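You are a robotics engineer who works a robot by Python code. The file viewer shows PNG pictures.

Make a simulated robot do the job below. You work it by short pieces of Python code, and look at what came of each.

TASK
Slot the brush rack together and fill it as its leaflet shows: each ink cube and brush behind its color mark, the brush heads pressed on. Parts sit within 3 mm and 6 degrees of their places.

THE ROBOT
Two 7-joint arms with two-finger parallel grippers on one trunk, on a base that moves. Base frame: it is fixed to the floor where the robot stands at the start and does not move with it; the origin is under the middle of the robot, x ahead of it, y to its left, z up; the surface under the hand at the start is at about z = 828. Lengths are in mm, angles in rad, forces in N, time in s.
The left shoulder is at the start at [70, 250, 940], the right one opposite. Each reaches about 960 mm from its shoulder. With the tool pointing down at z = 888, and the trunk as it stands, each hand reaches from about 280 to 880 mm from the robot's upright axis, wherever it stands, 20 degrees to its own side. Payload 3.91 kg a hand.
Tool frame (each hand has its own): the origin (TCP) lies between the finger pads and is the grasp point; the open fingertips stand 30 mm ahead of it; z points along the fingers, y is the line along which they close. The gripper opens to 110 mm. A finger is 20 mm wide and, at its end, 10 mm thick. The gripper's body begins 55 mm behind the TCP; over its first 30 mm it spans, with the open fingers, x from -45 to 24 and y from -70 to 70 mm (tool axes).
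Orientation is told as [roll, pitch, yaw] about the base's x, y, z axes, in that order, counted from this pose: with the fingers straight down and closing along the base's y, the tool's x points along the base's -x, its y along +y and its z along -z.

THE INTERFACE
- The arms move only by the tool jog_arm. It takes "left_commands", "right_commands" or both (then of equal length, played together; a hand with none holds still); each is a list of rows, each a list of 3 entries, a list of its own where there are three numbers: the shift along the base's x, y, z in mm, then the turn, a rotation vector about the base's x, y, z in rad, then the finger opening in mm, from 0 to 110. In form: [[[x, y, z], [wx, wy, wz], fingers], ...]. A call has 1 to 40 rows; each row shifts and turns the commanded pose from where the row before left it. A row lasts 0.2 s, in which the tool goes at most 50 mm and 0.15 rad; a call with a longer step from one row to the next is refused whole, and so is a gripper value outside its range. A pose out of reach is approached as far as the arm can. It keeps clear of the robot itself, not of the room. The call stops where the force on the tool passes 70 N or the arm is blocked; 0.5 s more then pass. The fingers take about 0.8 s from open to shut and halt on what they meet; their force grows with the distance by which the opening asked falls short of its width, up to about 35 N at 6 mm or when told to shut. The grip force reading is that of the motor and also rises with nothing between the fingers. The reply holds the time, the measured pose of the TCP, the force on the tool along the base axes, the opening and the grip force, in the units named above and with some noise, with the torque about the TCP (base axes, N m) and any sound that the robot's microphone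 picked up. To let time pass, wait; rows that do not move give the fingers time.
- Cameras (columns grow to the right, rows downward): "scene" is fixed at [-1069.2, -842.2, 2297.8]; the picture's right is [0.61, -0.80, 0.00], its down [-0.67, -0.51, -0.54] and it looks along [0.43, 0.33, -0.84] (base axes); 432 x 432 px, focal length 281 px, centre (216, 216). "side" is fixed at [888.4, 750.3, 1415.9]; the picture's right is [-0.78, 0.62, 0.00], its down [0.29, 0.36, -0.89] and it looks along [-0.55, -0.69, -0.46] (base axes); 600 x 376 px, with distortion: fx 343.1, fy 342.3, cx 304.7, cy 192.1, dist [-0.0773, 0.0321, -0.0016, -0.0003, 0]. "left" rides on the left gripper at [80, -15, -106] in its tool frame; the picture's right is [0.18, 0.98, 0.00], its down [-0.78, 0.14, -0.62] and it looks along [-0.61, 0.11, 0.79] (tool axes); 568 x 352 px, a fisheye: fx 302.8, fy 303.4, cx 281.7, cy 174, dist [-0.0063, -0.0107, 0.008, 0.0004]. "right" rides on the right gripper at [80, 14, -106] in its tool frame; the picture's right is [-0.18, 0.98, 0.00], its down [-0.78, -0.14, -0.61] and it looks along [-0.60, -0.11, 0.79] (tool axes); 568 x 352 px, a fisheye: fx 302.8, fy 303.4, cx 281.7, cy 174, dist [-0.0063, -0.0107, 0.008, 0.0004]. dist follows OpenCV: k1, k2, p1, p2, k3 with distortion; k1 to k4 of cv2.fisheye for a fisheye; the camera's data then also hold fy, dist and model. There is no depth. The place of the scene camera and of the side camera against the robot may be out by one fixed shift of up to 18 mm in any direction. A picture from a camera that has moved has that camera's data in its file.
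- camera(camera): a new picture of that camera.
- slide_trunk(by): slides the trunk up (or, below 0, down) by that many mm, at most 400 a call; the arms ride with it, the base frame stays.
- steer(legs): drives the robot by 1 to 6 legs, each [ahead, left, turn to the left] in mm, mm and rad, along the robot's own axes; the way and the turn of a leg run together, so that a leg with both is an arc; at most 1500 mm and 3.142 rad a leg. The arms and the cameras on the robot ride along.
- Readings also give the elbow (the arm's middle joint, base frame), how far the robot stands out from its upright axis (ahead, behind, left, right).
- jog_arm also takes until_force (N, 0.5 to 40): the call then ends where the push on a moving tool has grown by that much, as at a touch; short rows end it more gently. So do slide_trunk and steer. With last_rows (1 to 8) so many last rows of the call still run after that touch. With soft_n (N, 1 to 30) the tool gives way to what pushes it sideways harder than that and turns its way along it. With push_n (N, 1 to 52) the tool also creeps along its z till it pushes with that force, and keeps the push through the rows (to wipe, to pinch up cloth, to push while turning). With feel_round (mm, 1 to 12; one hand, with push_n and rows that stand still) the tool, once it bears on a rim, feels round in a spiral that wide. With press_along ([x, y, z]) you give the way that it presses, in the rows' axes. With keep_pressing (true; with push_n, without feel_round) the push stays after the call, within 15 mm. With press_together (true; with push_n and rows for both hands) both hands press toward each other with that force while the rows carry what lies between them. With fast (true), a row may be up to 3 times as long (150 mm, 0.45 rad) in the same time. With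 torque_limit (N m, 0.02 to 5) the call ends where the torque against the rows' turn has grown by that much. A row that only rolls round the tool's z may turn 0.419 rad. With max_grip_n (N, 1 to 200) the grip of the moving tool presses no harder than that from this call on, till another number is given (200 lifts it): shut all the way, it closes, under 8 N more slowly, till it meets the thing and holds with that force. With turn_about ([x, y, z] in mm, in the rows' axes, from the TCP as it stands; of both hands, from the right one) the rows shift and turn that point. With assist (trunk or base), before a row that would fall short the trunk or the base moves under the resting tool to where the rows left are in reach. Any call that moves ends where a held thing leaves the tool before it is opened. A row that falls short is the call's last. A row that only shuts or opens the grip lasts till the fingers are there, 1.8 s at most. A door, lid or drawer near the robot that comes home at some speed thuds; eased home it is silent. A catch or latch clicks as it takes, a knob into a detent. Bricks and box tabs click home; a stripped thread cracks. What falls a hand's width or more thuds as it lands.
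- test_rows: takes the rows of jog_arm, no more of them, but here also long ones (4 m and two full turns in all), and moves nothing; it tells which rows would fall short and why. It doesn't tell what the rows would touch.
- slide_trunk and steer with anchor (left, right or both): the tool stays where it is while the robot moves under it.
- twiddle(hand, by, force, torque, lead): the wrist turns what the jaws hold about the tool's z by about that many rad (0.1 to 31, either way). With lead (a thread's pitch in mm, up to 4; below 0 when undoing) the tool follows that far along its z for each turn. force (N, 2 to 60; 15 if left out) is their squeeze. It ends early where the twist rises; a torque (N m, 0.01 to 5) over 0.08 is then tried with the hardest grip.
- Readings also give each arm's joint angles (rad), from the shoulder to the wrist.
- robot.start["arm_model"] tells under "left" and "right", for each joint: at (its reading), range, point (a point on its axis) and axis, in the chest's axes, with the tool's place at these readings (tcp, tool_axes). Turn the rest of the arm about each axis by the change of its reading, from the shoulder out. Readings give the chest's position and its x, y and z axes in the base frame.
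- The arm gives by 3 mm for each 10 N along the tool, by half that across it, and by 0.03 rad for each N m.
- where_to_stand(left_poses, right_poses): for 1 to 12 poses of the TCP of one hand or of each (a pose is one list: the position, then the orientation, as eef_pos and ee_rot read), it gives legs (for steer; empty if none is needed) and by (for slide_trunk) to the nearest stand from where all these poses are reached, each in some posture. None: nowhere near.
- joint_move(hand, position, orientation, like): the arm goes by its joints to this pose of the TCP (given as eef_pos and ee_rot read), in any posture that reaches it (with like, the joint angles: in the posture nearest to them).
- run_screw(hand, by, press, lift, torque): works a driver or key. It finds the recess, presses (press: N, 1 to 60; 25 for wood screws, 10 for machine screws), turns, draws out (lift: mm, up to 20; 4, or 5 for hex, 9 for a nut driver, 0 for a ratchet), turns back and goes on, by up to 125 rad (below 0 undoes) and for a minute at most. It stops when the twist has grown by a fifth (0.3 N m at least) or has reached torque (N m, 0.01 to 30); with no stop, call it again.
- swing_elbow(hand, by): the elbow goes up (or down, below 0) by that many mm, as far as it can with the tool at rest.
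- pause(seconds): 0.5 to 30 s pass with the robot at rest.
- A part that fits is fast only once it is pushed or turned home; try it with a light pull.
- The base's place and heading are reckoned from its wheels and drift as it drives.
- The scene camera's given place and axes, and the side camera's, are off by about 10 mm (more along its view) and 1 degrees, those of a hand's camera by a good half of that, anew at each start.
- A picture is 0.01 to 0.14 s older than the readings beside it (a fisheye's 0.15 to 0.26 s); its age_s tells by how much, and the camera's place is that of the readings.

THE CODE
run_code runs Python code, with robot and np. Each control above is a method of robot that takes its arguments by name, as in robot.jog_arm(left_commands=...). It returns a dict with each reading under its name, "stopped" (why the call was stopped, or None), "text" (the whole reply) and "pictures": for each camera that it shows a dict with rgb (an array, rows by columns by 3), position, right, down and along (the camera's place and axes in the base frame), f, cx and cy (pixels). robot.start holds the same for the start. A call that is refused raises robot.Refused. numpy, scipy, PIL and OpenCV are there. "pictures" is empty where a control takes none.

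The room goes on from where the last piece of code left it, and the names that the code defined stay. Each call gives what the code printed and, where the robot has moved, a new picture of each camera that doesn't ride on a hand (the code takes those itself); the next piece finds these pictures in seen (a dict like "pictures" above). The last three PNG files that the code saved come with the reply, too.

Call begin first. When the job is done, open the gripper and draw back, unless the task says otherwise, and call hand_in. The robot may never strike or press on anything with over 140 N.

Request:
begin()

```text
The code runs in /workdir/runs/start0.
time_s: 0.0
left_eef_pos: [584.5, -61.5, 1126.4]
left_ee_rot: [0.001, 0.001, -0.001]
left_force: [0.2, 0.1, -0.7]
left_wrist_torque: [-0.02, 0.02, 0.01]
left_gripper_width: 110.3
left_gripper_force: 0.1
left_joint angles: [2.126, -0.012, -1.398, 0.932, 1.955, -2.009, 1.082]
left_elbow: [410.9, 227.8, 1155.1]
right_eef_pos: [353.2, -527.2, 1117.3]
right_ee_rot: [-0.001, 0.0, 0.0]
right_force: [0.5, 0.2, 0.3]
right_wrist_torque: [0.0, 0.02, 0.0]
right_gripper_width: 110.0
right_gripper_force: 0.1
right_joint angles: [0.339, 2.182, 0.136, 1.703, 2.258, -1.936, 0.201]
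right_elbow: [10.4, -575.6, 1163.9]
trunk travel left (down, up): [-375.0, 565.0]
robot x, y, heading: [0.8, -4.3, 0.001]
stands out: [638.0, 290.0, 308.0, 657.0]
chest position: [2.8, -1.6, 939.3]
chest axes: [[1.0, 0.0, -0.0029], [0.0, 1.0, 0.002], [0.0029, -0.002, 1.0]]
at 0 s; pictures: scene, side
```

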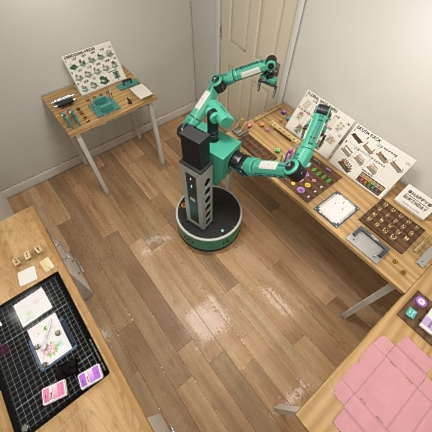

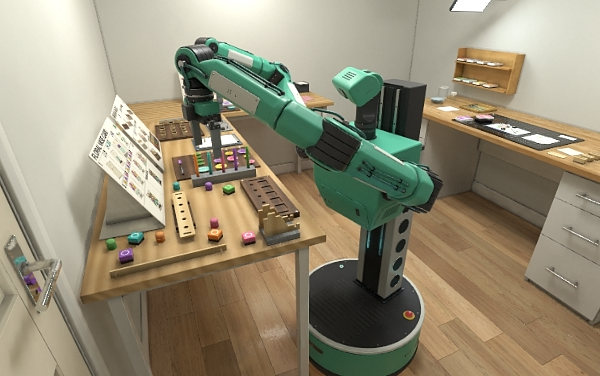

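```python
from PIL import Image
import cv2, json
print(robot.start.keys())
def save(p,name,s=2):
    im=Image.fromarray(p['rgb'] if isinstance(p,dict) else p)
    im=im.resize((int(im.width*s),int(im.height*s)),Image.LANCZOS); im.save(name)
L=robot.camera(camera='left'); R=robot.camera(camera='right')
print(L.keys()); 
pl=L['pictures']['left']; pr=R['pictures']['right']
print({k:v for k,v in pl.items() if k!='rgb'})
save(pl,'l.png',2.5); save(pr,'r.png',2.5)
save(robot.start['pictures']['side'],'s.png',2.5)
print(robot.start['arm_model'])
```

```text
dict_keys(['stopped', 'text', 'time_s', 'left_eef_pos', 'left_ee_rot', 'left_force', 'left_wrist_torque', 'left_gripper_width', 'left_gripper_force', 'left_joint angles', 'left_elbow', 'right_eef_pos', 'right_ee_rot', 'right_force', 'right_wrist_torque', 'right_gripper_width', 'right_gripper_force', 'right_joint angles', 'right_elbow', 'trunk travel left (down, up)', 'robot x, y, heading', 'stands out', 'chest position', 'chest axes', 'pictures', 'arm_model'])
dict_keys(['stopped', 'text', 'taken', 'pictures'])
{'position': array([ 503.7,  -76. , 1232.6]), 'right': array([-0.1792,  0.9838,  0.0018]), 'down': array([0.776 , 0.1402, 0.6149]), 'along': array([ 0.6048,  0.1115, -0.7885]), 'f': 302.8, 'cx': 281.7, 'cy': 174.0, 'fy': 303.4, 'dist': array([-0.0063, -0.0107,  0.008 ,  0.0004]), 'model': 'fisheye', 'age_s': 0.161}
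{'left': {'at': [2.12546, -0.01187, -1.39783, 0.93288, 1.95425, -2.00975, 1.08141], 'range': [[-1.15192, 2.96706], [-0.40143, 2.56563], [-2.56563, 2.56563], [0.03491, 2.51327], [-2.86234, 2.86234], [-2.00713, 2.00713], [-3.00197, 3.00197]], 'point': [[67.3, 176.3, 0.2], [67.3, 251.9, 0.0], [169.1, 250.6, 63.5], [404.6, 227.8, 214.5], [469.7, 145.0, 272.1], [576.4, -55.7, 380.1], [576.7, -55.8, 325.1]], 'axis': [[0.0, -1.0, 0.002], [-0.5292, 0.0017, 0.8485], [-0.8485, 0.0109, -0.5291], [0.5195, -0.1738, -0.8366], [-0.4241, 0.7975, -0.429], [-0.8823, -0.4708, -0.0029], [-0.0047, 0.0026, 1.0]], 'slides': [False, False, False, False, False, False, False], 'tcp': [577.3, -56.2, 190.1], 'tool_axes': [[-1.0, -0.0007, -0.0047], [-0.0007, 1.0, -0.0027], [0.0047, -0.0026, -1.0]]}, 'right': {'at': [0.33859, 2.18131, 0.13648, 1.70309, 2.25793, -1.93627, 0.20001], 'range': [[-1.15192, 2.96706], [-0.40143, 2.56563], [-2.56563, 2.56563], [0.03491, 2.51327], [-2.86234, 2.86234], [-2.00713, 2.00713], [-3.00197, 3.00197]], 'point': [[67.3, -172.5, 0.9], [67.3, -248.1, 1.0], [44.2, -346.3, 66.0], [8.4, -573.9, 226.5], [115.1, -567.9, 281.1], [345.0, -521.1, 372.1], [345.3, -521.2, 317.1]], 'axis': [[0.0, -1.0, 0.002], [-0.9423, -0.0007, -0.3349], [-0.192, -0.8183, 0.5418], [-0.4, 0.5693, 0.7182], [0.9137, 0.186, 0.3614], [0.198, -0.9802, 0.0041], [0.0051, -0.0031, -1.0]], 'slides': [False, False, False, False, False, False, False], 'tcp': [346.0, -521.6, 182.1], 'tool_axes': [[-1.0, 0.0007, -0.0051], [0.0007, 1.0, -0.0031], [0.0051, -0.0031, -1.0]]}}
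at 0 s; pictures: l.png, r.png, s.png
```

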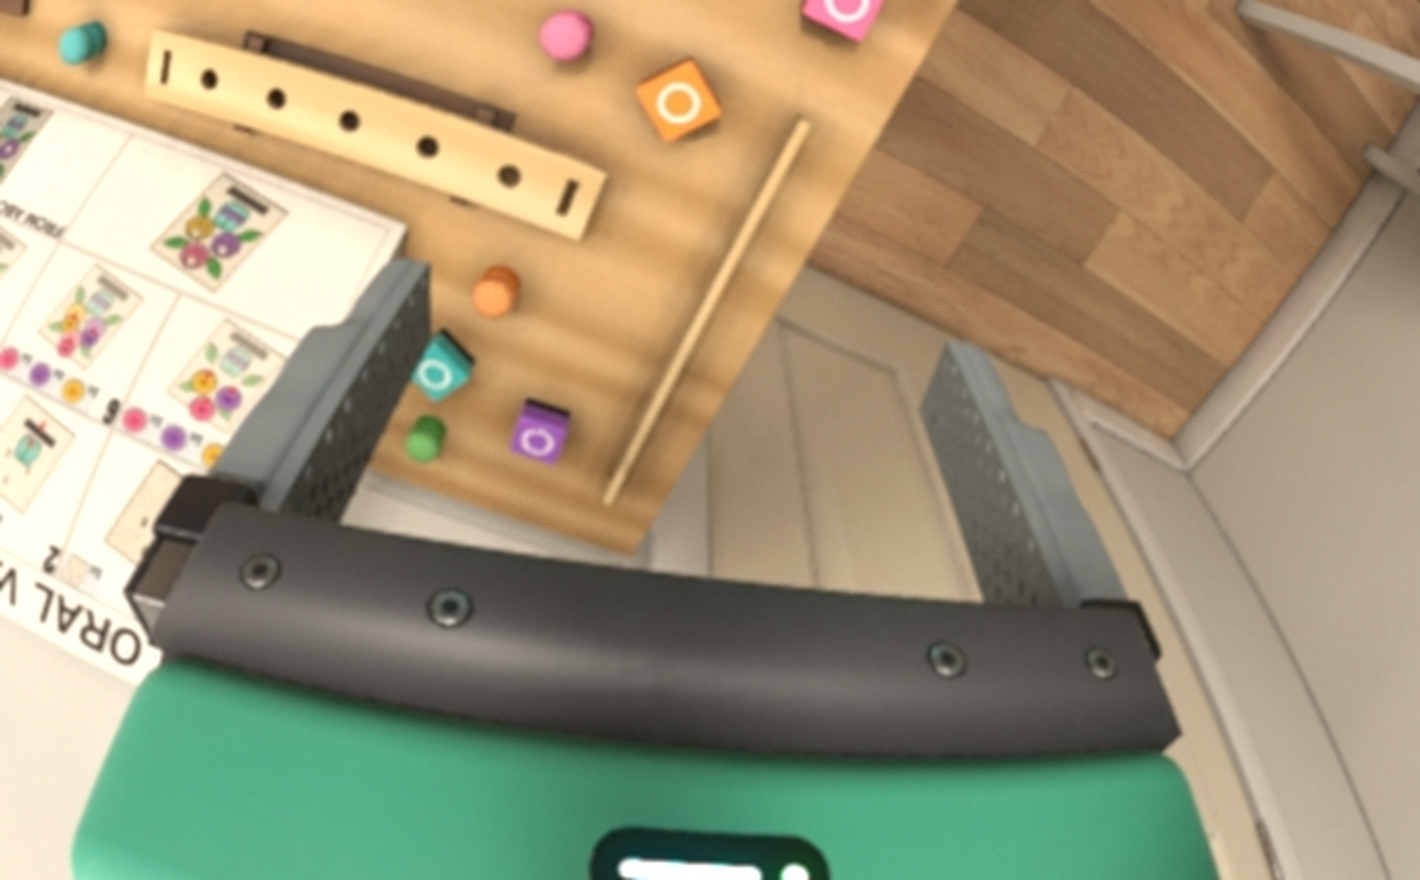

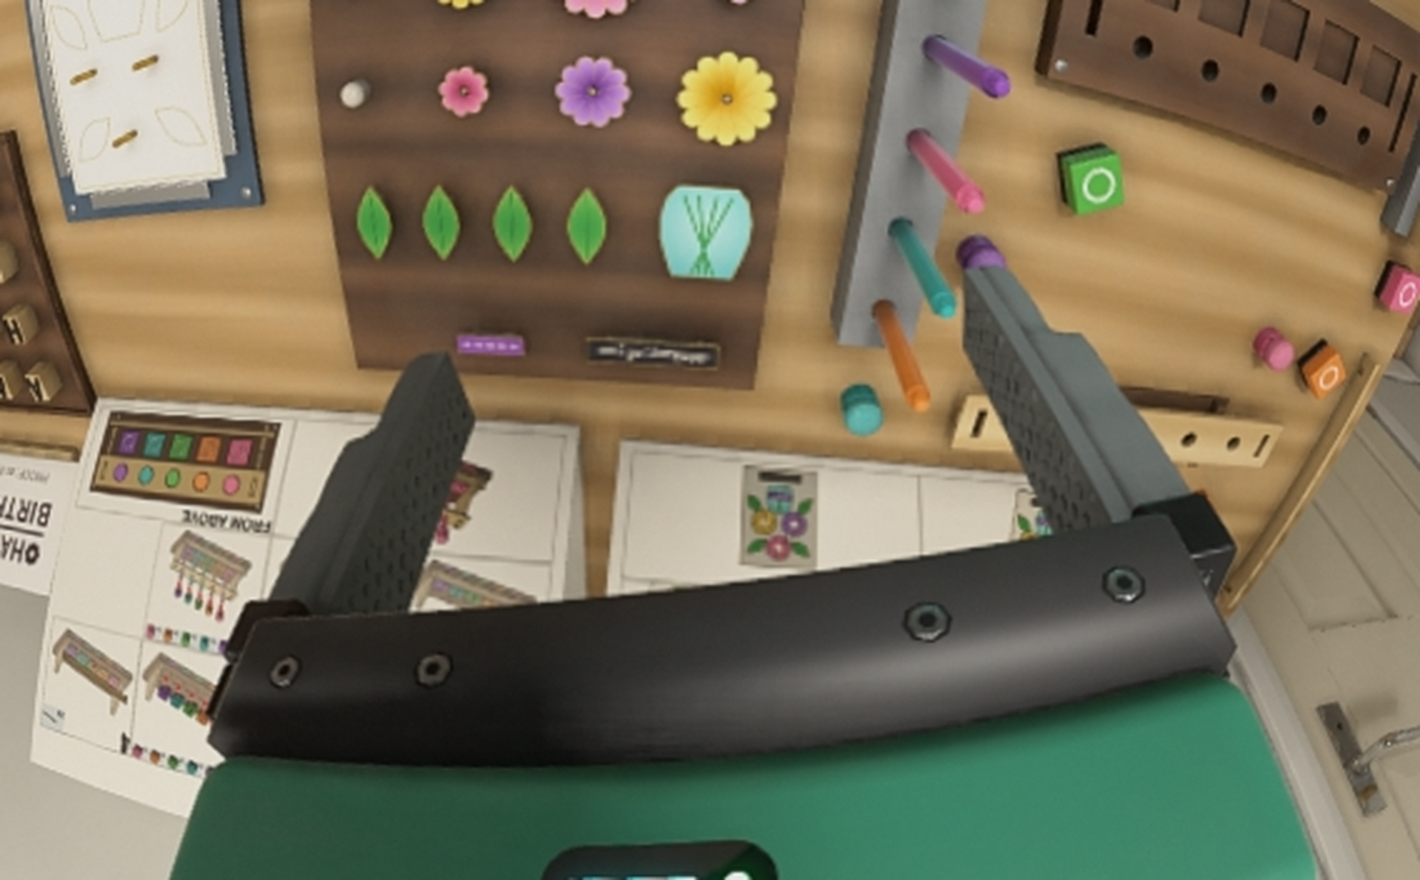

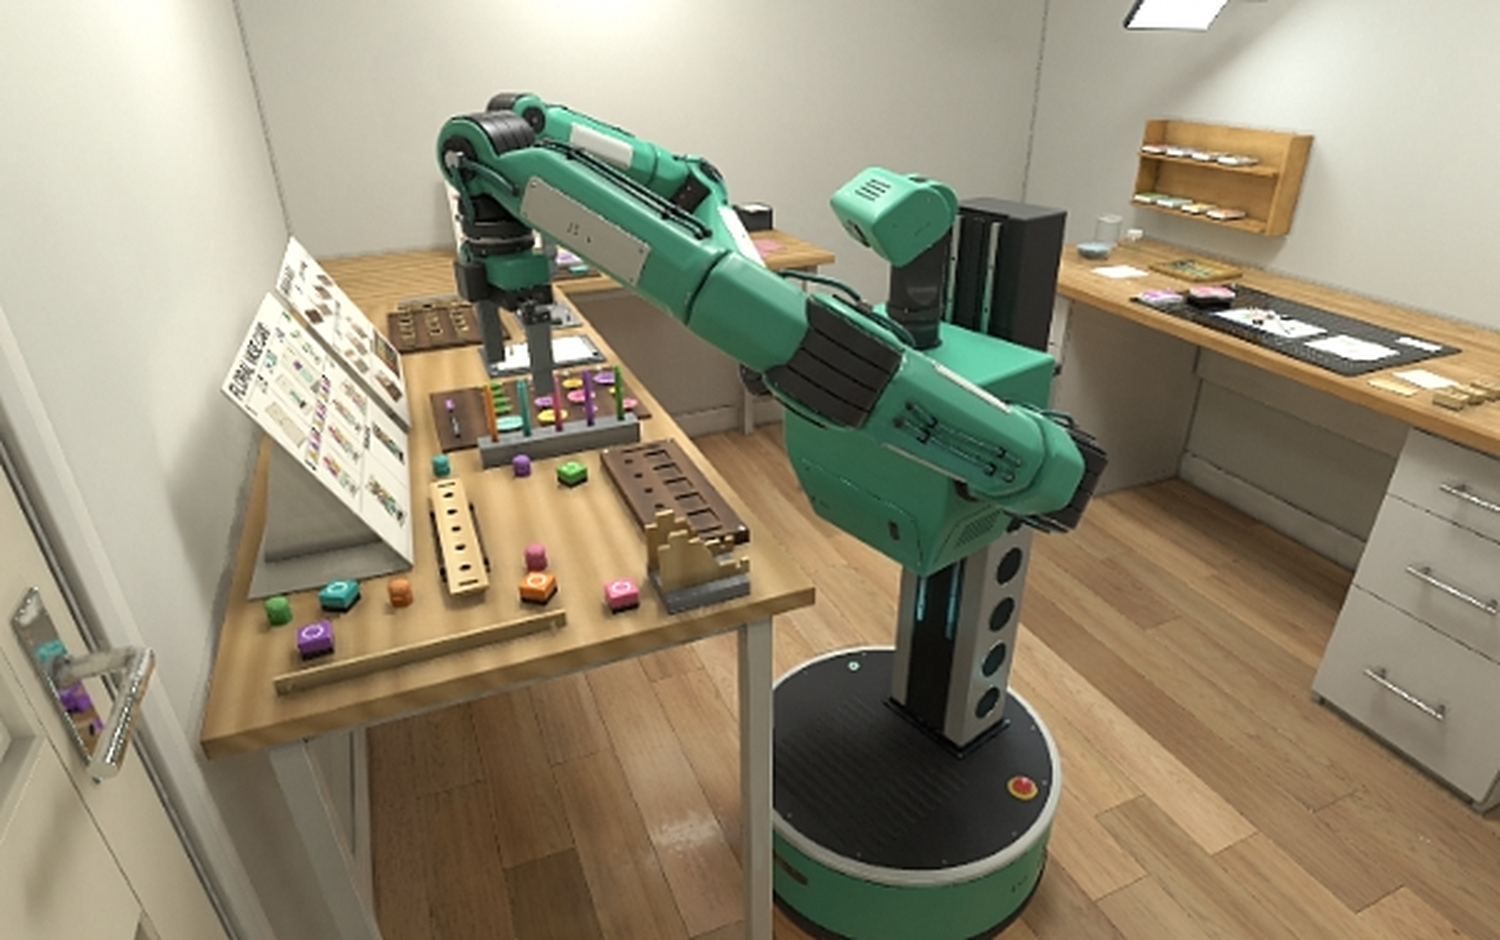

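```python
from scipy.spatial.transform import Rotation as Rot
def proj(p,P):
    P=np.asarray(P,float); d=P-np.asarray(p['position'])
    x=d@np.asarray(p['right']); y=d@np.asarray(p['down']); z=d@np.asarray(p['along'])
    fy=p.get('fy',p['f'])
    if p.get('model')=='fisheye':
        r=np.hypot(x,y); th=np.arctan2(r,z); k=p['dist']
        td=th*(1+k[0]*th**2+k[1]*th**4+k[2]*th**6+k[3]*th**8)
        s=td/np.maximum(r,1e-9)
        return np.stack([p['cx']+p['f']*x*s,p['cy']+fy*y*s],-1)
    a=x/z;b=y/z
    if 'dist' in p:
        k1,k2,p1,p2,k3=p['dist']; r2=a*a+b*b; g=1+k1*r2+k2*r2**2+k3*r2**3
        a,b=a*g+2*p1*a*b+p2*(r2+2*a*a), b*g+p1*(r2+2*b*b)+2*p2*a*b
    return np.stack([p['cx']+p['f']*a,p['cy']+fy*b],-1)
def ray(p,uv):
    u,v=uv; fy=p.get('fy',p['f'])
    a=(u-p['cx'])/p['f']; b=(v-p['cy'])/fy
    if p.get('model')=='fisheye':
        td=np.hypot(a,b); th=td; k=p['dist']
        for _ in range(10):
            th=td/(1+k[0]*th**2+k[1]*th**4+k[2]*th**6+k[3]*th**8)
        s=np.sin(th)/max(td,1e-9); c=np.array([a*s,b*s,np.cos(th)])
    else:
        if 'dist' in p:
            K=np.array([[p['f'],0,p['cx']],[0,fy,p['cy']],[0,0,1]])
            a,b=cv2.undistortPoints(np.array([[[u,v]]],float),K,np.array(p['dist']))[0,0]
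        c=np.array([a,b,1.]); c/=np.linalg.norm(c)
    return c[0]*np.asarray(p['right'])+c[1]*np.asarray(p['down'])+c[2]*np.asarray(p['along'])
def onz(p,uv,z):
    d=ray(p,uv); o=np.asarray(p['position']); return o+d*(z-o[2])/d[2]
def tri(obs):
    A=np.zeros((3,3));b=np.zeros(3)
    for p,uv in obs:
        d=ray(p,uv); M=np.eye(3)-np.outer(d,d); A+=M; b+=M@np.asarray(p['position'])
    X=np.linalg.solve(A,b)
    return X,[np.round(proj(p,X)-np.array(uv),1) for p,uv in obs]
def ortho(p,xr,yr,z,s=3,grid=50,name=None):
    # top view: up = +x, left = +y
    xs=np.arange(xr[1],xr[0],-1/s); ys=np.arange(yr[1],yr[0],-1/s)
    X,Y=np.meshgrid(xs,ys,indexing='ij')
    uv=proj(p,np.stack([X,Y,np.full_like(X,z)],-1)).astype(np.float32)
    im=cv2.remap(p['rgb'],uv[...,0],uv[...,1],cv2.INTER_CUBIC)
    if grid:
        for x in np.arange(np.ceil(xr[0]/grid)*grid,xr[1],grid):
            r=int(round((xr[1]-x)*s)); cv2.line(im,(0,r),(12,r),(255,0,0),1); cv2.putText(im,str(int(x)),(14,r+4),0,0.45,(255,0,0),1)
            for y in np.arange(np.ceil(yr[0]/grid)*grid,yr[1],grid):
                c=int(round((yr[1]-y)*s)); cv2.drawMarker(im,(c,r),(0,0,255),0,7,1)
        for y in np.arange(np.ceil(yr[0]/grid)*grid,yr[1],grid):
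            c=int(round((yr[1]-y)*s)); cv2.line(im,(c,0),(c,12),(255,0,0),1); cv2.putText(im,str(int(y)),(c-14,26),0,0.45,(255,0,0),1)
    if name: Image.fromarray(im).save(name)
    return im
ortho(pr,(200,850),(-1000,0),828,1.4,name='a.png')
ortho(pl,(300,950),(-450,250),828,1.6,name='b.png')
ortho(robot.start['pictures']['side'],(200,950),(-700,250),828,1.4,name='c.png')
```

```text
at 0 s; pictures: a.png, b.png, c.png
```

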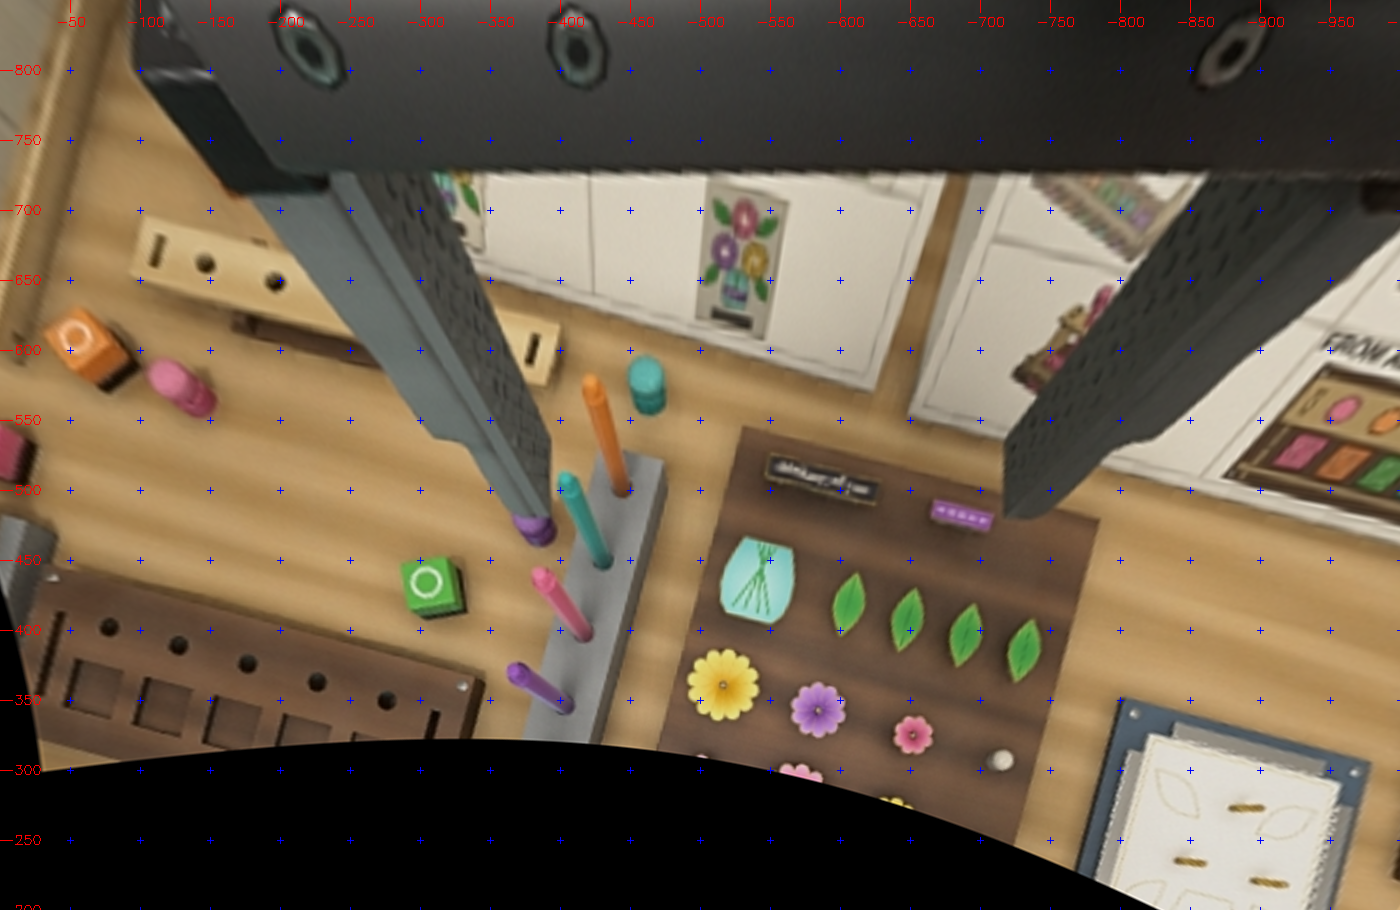

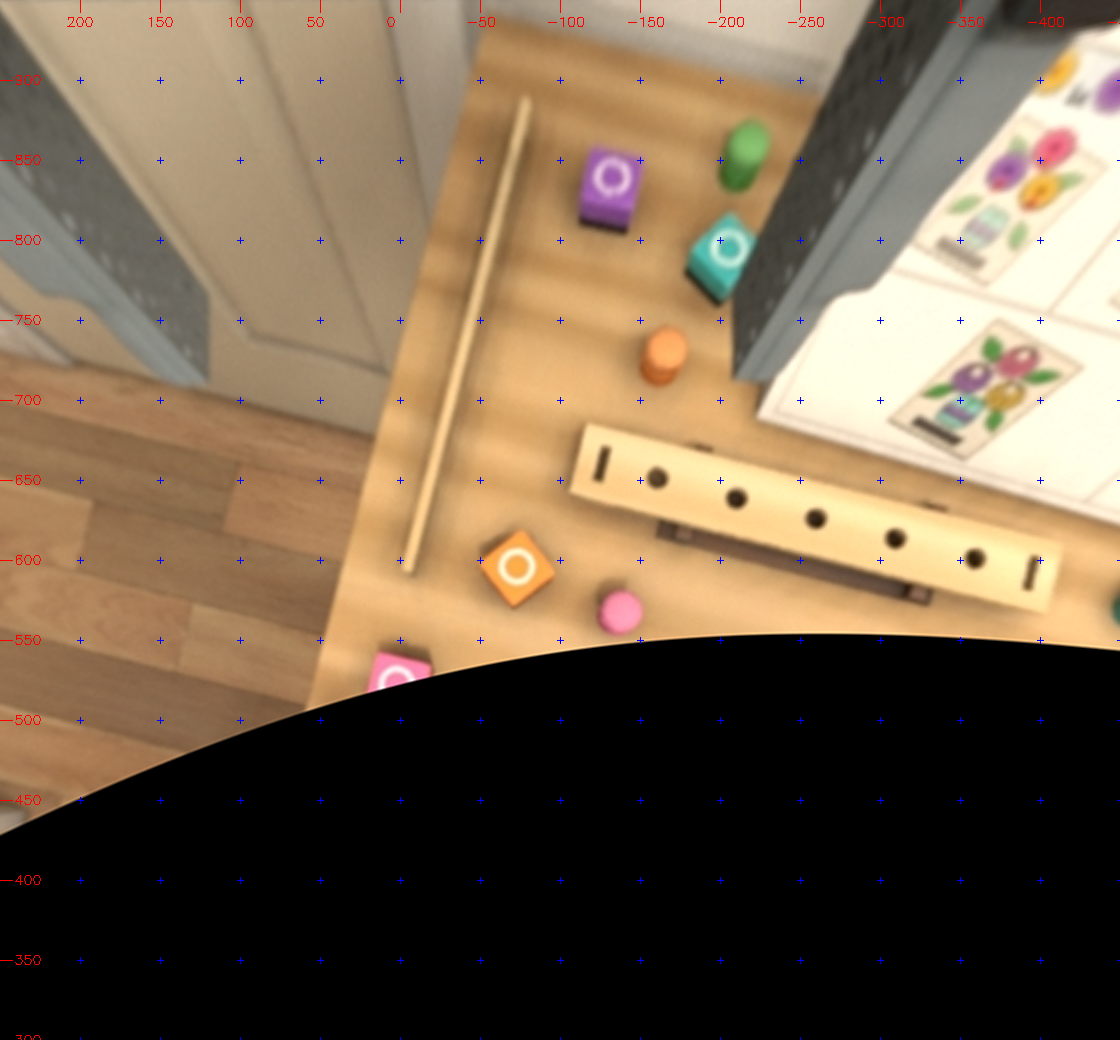

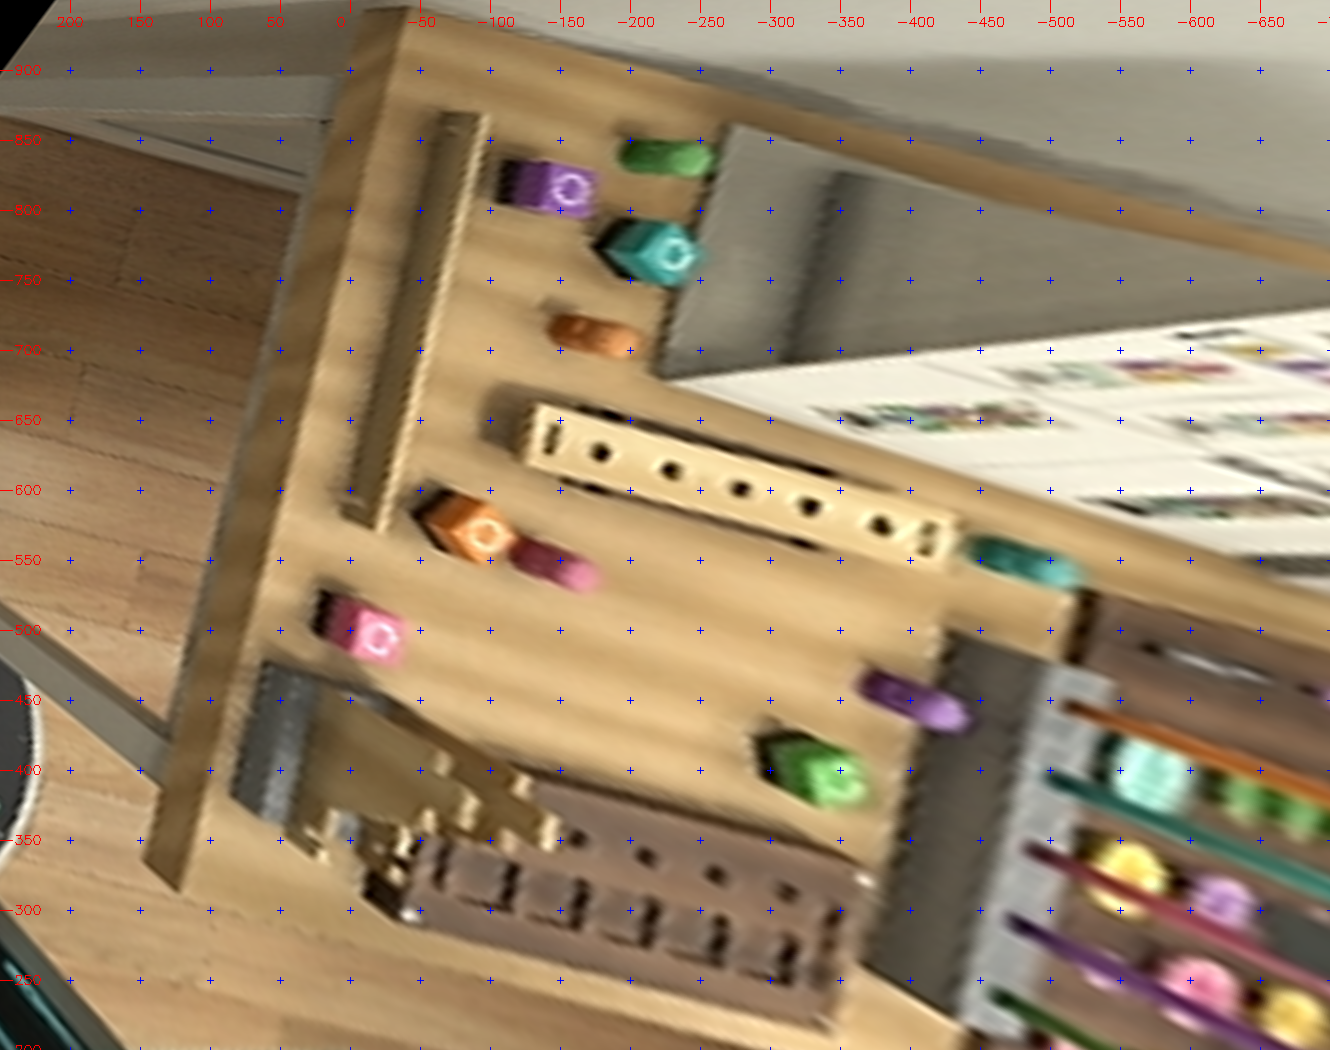

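```python
R0=np.diag([-1.,1,-1])
def RM(roll=0,pitch=0,yaw=0): return Rot.from_euler('xyz',[roll,pitch,yaw]).as_matrix()@R0
def EU(R): return Rot.from_matrix(R@R0).as_euler('xyz')
ST=dict(robot.start)
GR={'left':110.,'right':110.}
def upd(r):
    for k,v in r.items():
        if k not in('pictures',): ST[k]=v
    return r
def pos(h): return np.array(ST[h+'_eef_pos'],float)
def rot(h): return RM(*ST[h+'_ee_rot'])
def rep(h,r=None):
    print(h,'pos',np.round(pos(h),1),'rot',np.round(ST[h+'_ee_rot'],3),'F',ST[h+'_force'],'T',ST[h+'_wrist_torque'],'w',ST[h+'_gripper_width'],'gf',ST[h+'_gripper_force'],'stop',ST.get('stopped'))
    t=ST.get('text','')
    for l in t.split('\n'):
        if any(w in l.lower() for w in('sound','click','thud','heard','short','felt','snap','sank')): print('   >>',l)
def jog(h,rows,**k):
    rows=[[[float(x) for x in a],[float(x) for x in b],float(g)] for a,b,g in rows]
    r=upd(robot.jog_arm(**{h+'_commands':rows},**k)); GR[h]=rows[-1][2]
    return r
def mkrows(h,P=None,R=None,g=None,step=40,astep=0.12,p0=None,r0=None):
    p0=pos(h) if p0 is None else p0; r0=rot(h) if r0 is None else r0
    d=np.zeros(3) if P is None else np.asarray(P,float)-p0
    w=np.zeros(3) if R is None else Rot.from_matrix(R@r0.T).as_rotvec()
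    n=int(max(1,np.ceil(np.linalg.norm(d)/step),np.ceil(np.linalg.norm(w)/astep)))
    g=GR[h] if g is None else g
    return [[(d/n).tolist(),(w/n).tolist(),float(g)] for _ in range(n)]
def goto(h,P=None,R=None,g=None,step=40,astep=0.12,quiet=False,**k):
    rows=mkrows(h,P,R,g,step,astep)
    while rows:
        r=jog(h,rows[:40],**k); rows=rows[40:]
        if r['stopped']: break
    if not quiet: rep(h)
    return r
def test(h,P=None,R=None):
    return robot.test_rows(**{h+'_commands':mkrows(h,P,R)})['text']
PICS={}
def cam(h,name=None,wait=True):
    if wait: upd(robot.pause(seconds=0.5))
    p=robot.camera(camera=h)['pictures'][h]
    if h in('left','right'): p['tcp']=pos(h); p['R']=rot(h); p['hand']=h
    if name: PICS[name]=p
    return p
CAMP={'left':np.array([80,-15,-106.]),'right':np.array([80,14,-106.])}
Rl=RM(0,-0.6,-0.25)
P=np.array([300,-810,1170])-Rl@CAMP['right']
print(P,test('right',P,Rl))
```

```text
[ 418.50202419 -854.70772486 1127.68582269] every row is in reach
at 0 s; pictures: scene, side
```

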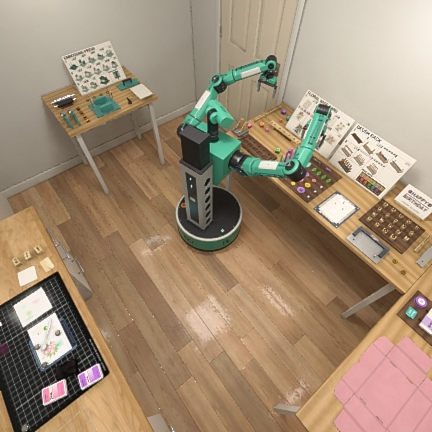

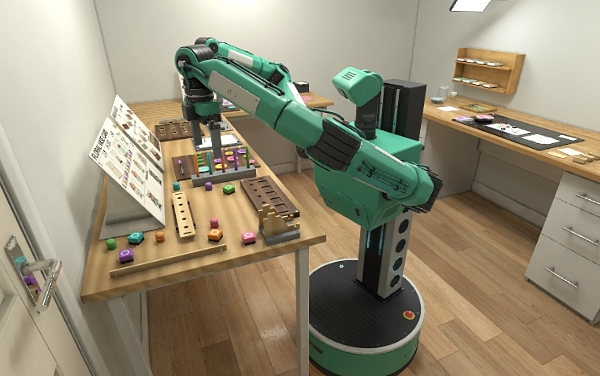

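```python
goto('right',P-np.array([20,0,0]),Rl)
p=cam('right','leaf1')
save(p['rgb'][::-1,::-1],'a.png',2.7)
```

```text
right pos [ 396.4 -856.  1130. ] rot [-0.002 -0.594 -0.248] F [0.7, -0.7, 0.8] T [-0.02, -0.03, 0.0] w 110.0 gf 0.2 stop None
at 3 s; pictures: scene, side, a.png
```

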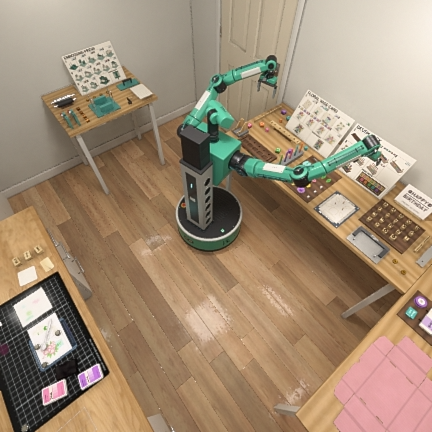

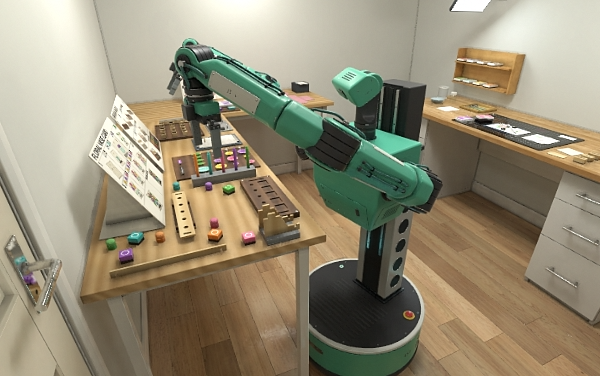

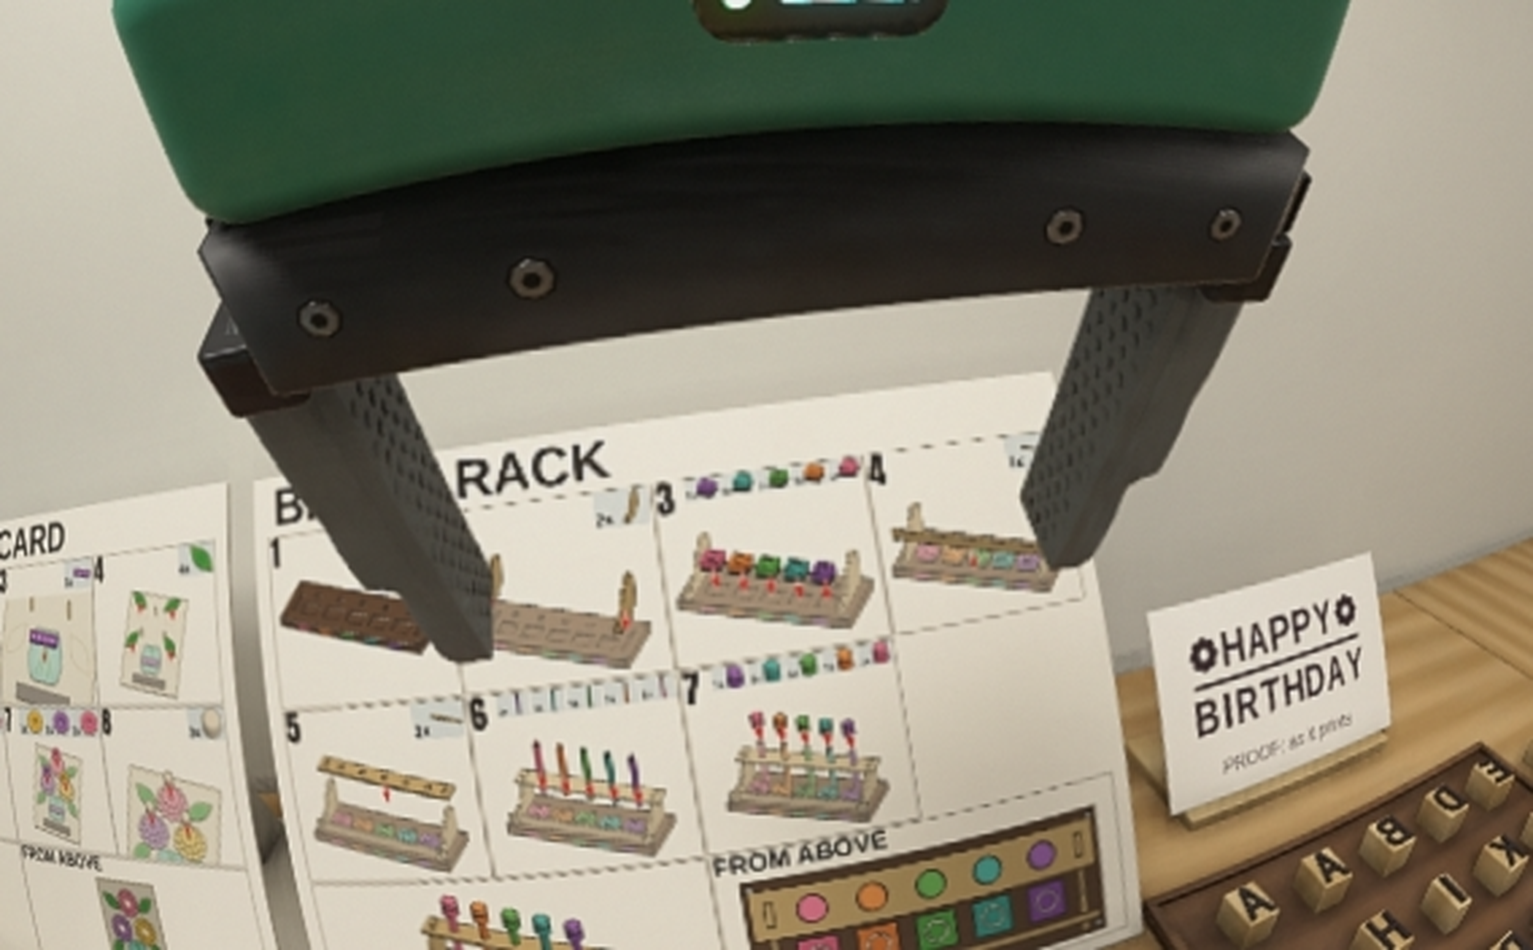

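```python
Rl=RM(0,-0.3,-0.25)
P=np.array([330,-810,1150])-Rl@CAMP['right']; print(P)
goto('right',P,Rl)
p=cam('right','leaf2')
save(p['rgb'][::-1,::-1],'a.png',2.7)
```

```text
[ 430.93865497 -850.22306042 1072.37594869]
right pos [ 428.9 -847.4 1072. ] rot [ 0.002 -0.306 -0.249] F [0.1, -0.3, 0.7] T [-0.02, 0.02, -0.01] w 110.0 gf 0.1 stop None
at 5 s; pictures: scene, side, a.png
```

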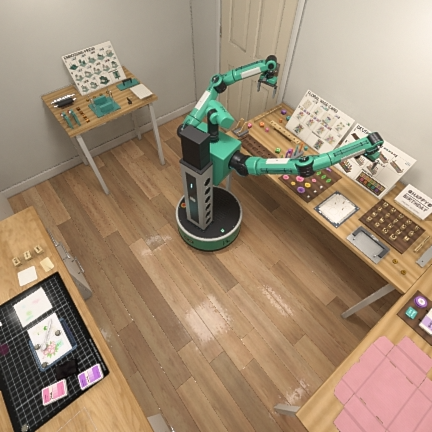

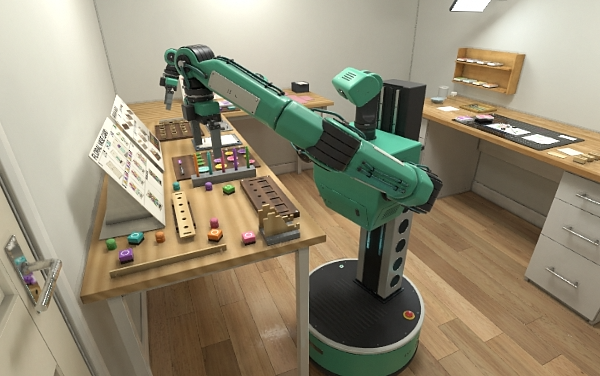

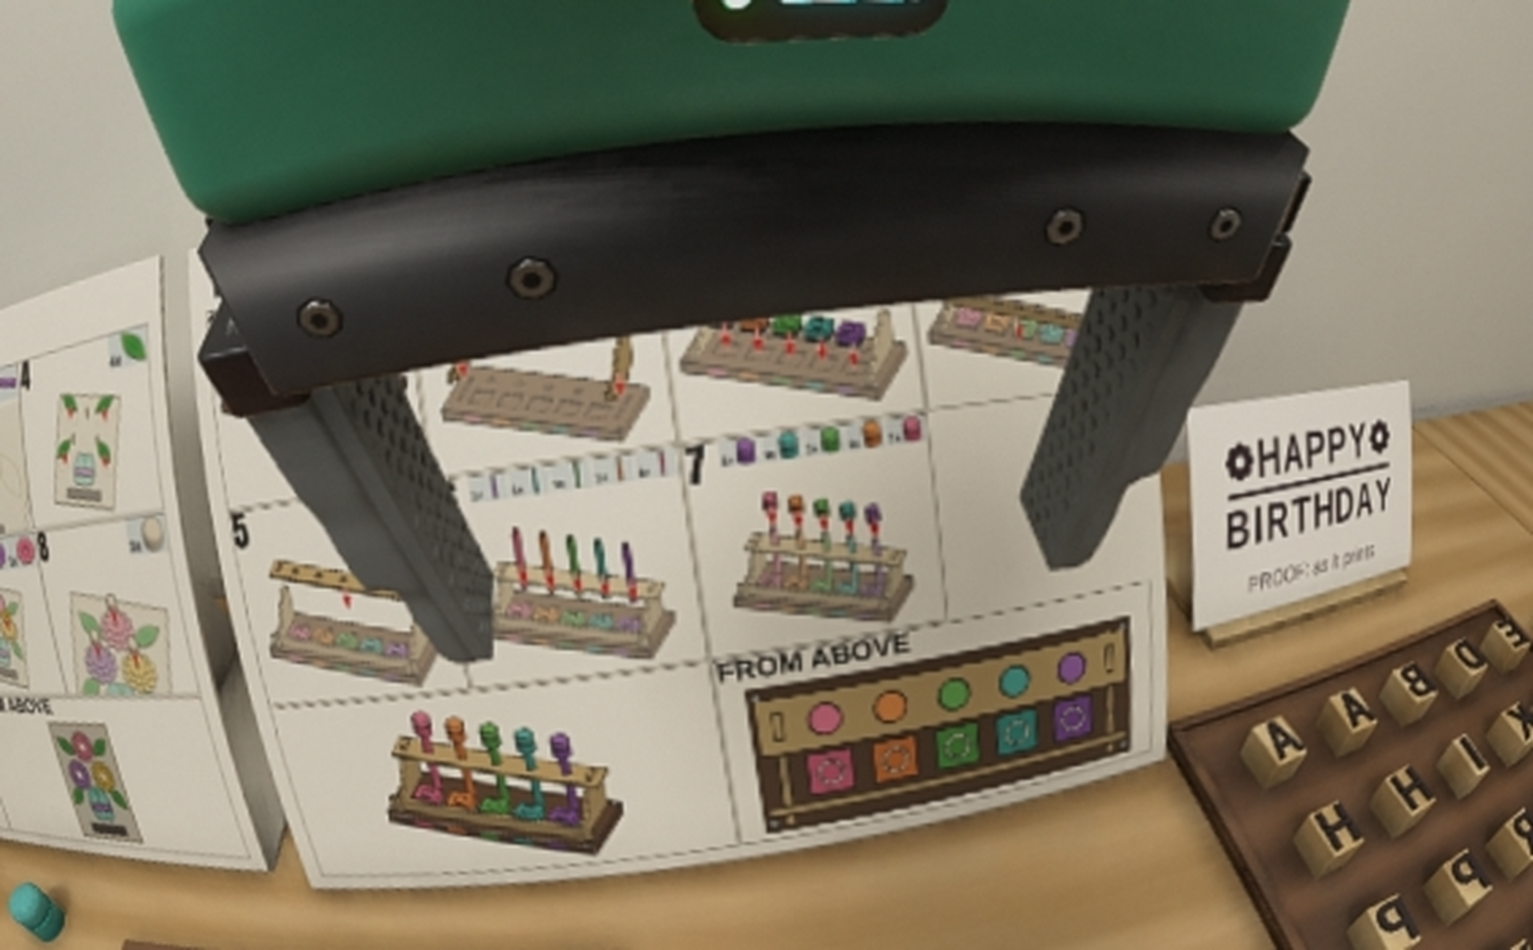

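```python
def fl(x,y,s=2.7): return (567-((x+.5)/s-.5),351-((y+.5)/s-.5))
A=onz(PICS['leaf2'],fl(312,887),828); B=onz(PICS['leaf2'],fl(1166,757),828); print(A,B,np.linalg.norm(A-B))
print(tri([(PICS['leaf1'],fl(253,482)),(PICS['leaf2'],fl(190,250))]))
print(tri([(PICS['leaf1'],fl(692,688)),(PICS['leaf2'],fl(695,465))]))
print(tri([(PICS['leaf1'],fl(1042,855)),(PICS['leaf2'],fl(1071,668))]))
print(tri([(PICS['leaf1'],fl(293,727)),(PICS['leaf2'],fl(240,531))]))
```

```text
[ 554.59926122 -651.97871409  828.        ] [  448.81279569 -1054.22755175   828.        ] 415.9265604508683
(array([ 921.74427815, -620.38319491, 1042.03541191]), [array([0.9, 0.7]), array([-1.1, -0.6])])
(array([ 634.75966637, -891.4902109 ,  942.99303045]), [array([-1.5, -0.9]), array([1.7, 1.1])])
(array([  496.10787029, -1015.5729976 ,   872.93985797]), [array([-0.6, -0.4]), array([0.7, 0.4])])
(array([ 700.38332893, -661.02082806,  940.03198052]), [array([-0.1, -1.4]), array([0.1, 1.6])])
at 5 s; pictures: none, as the robot has not moved
```

```python
def sc(x,y,s=2.5): return ((x+.5)/s-.5,(y+.5)/s-.5)
print(tri([(PICS['leaf1'],fl(1042,855)),(PICS['leaf2'],fl(1071,668)),(pr,sc(121,473))]))
print(tri([(PICS['leaf1'],fl(877,470)),(pr,sc(125,742))]))
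X,e=tri([(PICS['leaf1'],fl(1050,372)),(pr,sc(31,762))]);print(X,e)
eu=(B-A)/np.linalg.norm(B-A); ev=X-B; ev-=eu*(ev@eu); print(ev,np.linalg.norm(ev))
```

```text
(array([  492.36615378, -1011.41383322,   878.93031352]), [array([-0.3, -0.1]), array([0.4, 0.5]), array([ 0. , -0.2])])
(array([ 601.4504082 , -987.12095419, 1051.8850702 ]), [array([-0. , -0.5]), array([-0.1,  0.3])])
[  595.20647772 -1091.31171292  1086.28038555] [array([0. , 0.6]), array([ 0.2, -0.3])]
[146.04548787 -38.40815566 258.28038555] 299.18761423076256
at 5 s; pictures: none, as the robot has not moved
```

```python
ev=ev/np.linalg.norm(ev); en=np.cross(eu,ev); print(en)
def planeview(p,O,e1,e2,r1,r2,s,name=None):
    a=np.arange(r1[0],r1[1],1/s); b=np.arange(r2[1],r2[0],-1/s)
    Bb,Aa=np.meshgrid(b,a,indexing='ij')
    W=O+Aa[...,None]*e1+Bb[...,None]*e2
    uv=proj(p,W).astype(np.float32)
    im=cv2.remap(p['rgb'],uv[...,0],uv[...,1],cv2.INTER_LANCZOS4)
    if name: Image.fromarray(im).save(name)
    return im
Rl=RM(0,-0.55,-0.257)
def leafshot(a,b,name,d=165):
    C=A+a*eu+b*ev+en*d
    P=C-Rl@CAMP['right']
    tip=P+Rl[:,2]*30
    print('tip clearance',(tip-A)@en, tip[2])
    assert (tip-A)@en>35 and tip[2]>880
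    goto('right',P,Rl)
    p=cam('right','leaf_'+name)
    planeview(p,A,eu,ev,(a-125,a+125),(b-70,b+70),6,name+'.png')
leafshot(110,215,'a',185); leafshot(310,215,'b',185); leafshot(110,125,'c',185)
```

```text
[-0.83488365  0.21956407  0.50473845]
tip clearance 27.339603762753413 1032.8518052122415
Traceback (most recent call last):
  File "code8", line 21, in <module>
    leafshot(110,215,'a',185); leafshot(310,215,'b',185); leafshot(110,125,'c',185)
    ~~~~~~~~^^^^^^^^^^^^^^^^^
  File "code8", line 17, in leafshot
    assert (tip-A)@en>35 and tip[2]>880
           ^^^^^^^^^^^^^^^^^^^^^^^^^^^^
AssertionError
at 5 s; pictures: none, as the robot has not moved
```

```python
leafshot(110,215,'a',200); leafshot(310,215,'b',200); leafshot(110,135,'c',200)
```

```text
tip clearance 42.33960376275342 1040.4228819674395
right pos [ 584.3 -784.6 1066.3] rot [-0.001 -0.548 -0.26 ] F [-0.1, -0.6, 0.2] T [0.0, -0.02, -0.02] w 110.0 gf 0.1 stop None
tip clearance 42.339603762753306 1040.4228819674395
right pos [ 558.8 -878.  1065.2] rot [ 0.    -0.552 -0.253] F [0.4, 0.2, -0.4] T [0.02, -0.02, 0.0] w 110.0 gf 0.2 stop None
   >> right hand out of reach, approached as far as the arm can: row 3 (row 3: joint 4 at its end (1 is at the shoulder); short by 8.0 mm and 0.0 rad)
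tip clearance 42.339603762753484 971.3610964478967
right pos [ 540.6 -774.3  994.4] rot [-0.008 -0.55  -0.252] F [0.3, 0.5, -0.7] T [0.01, -0.02, 0.0] w 110.0 gf 0.0 stop None
at 12 s; pictures: scene, side, a.png, b.png, c.png
```

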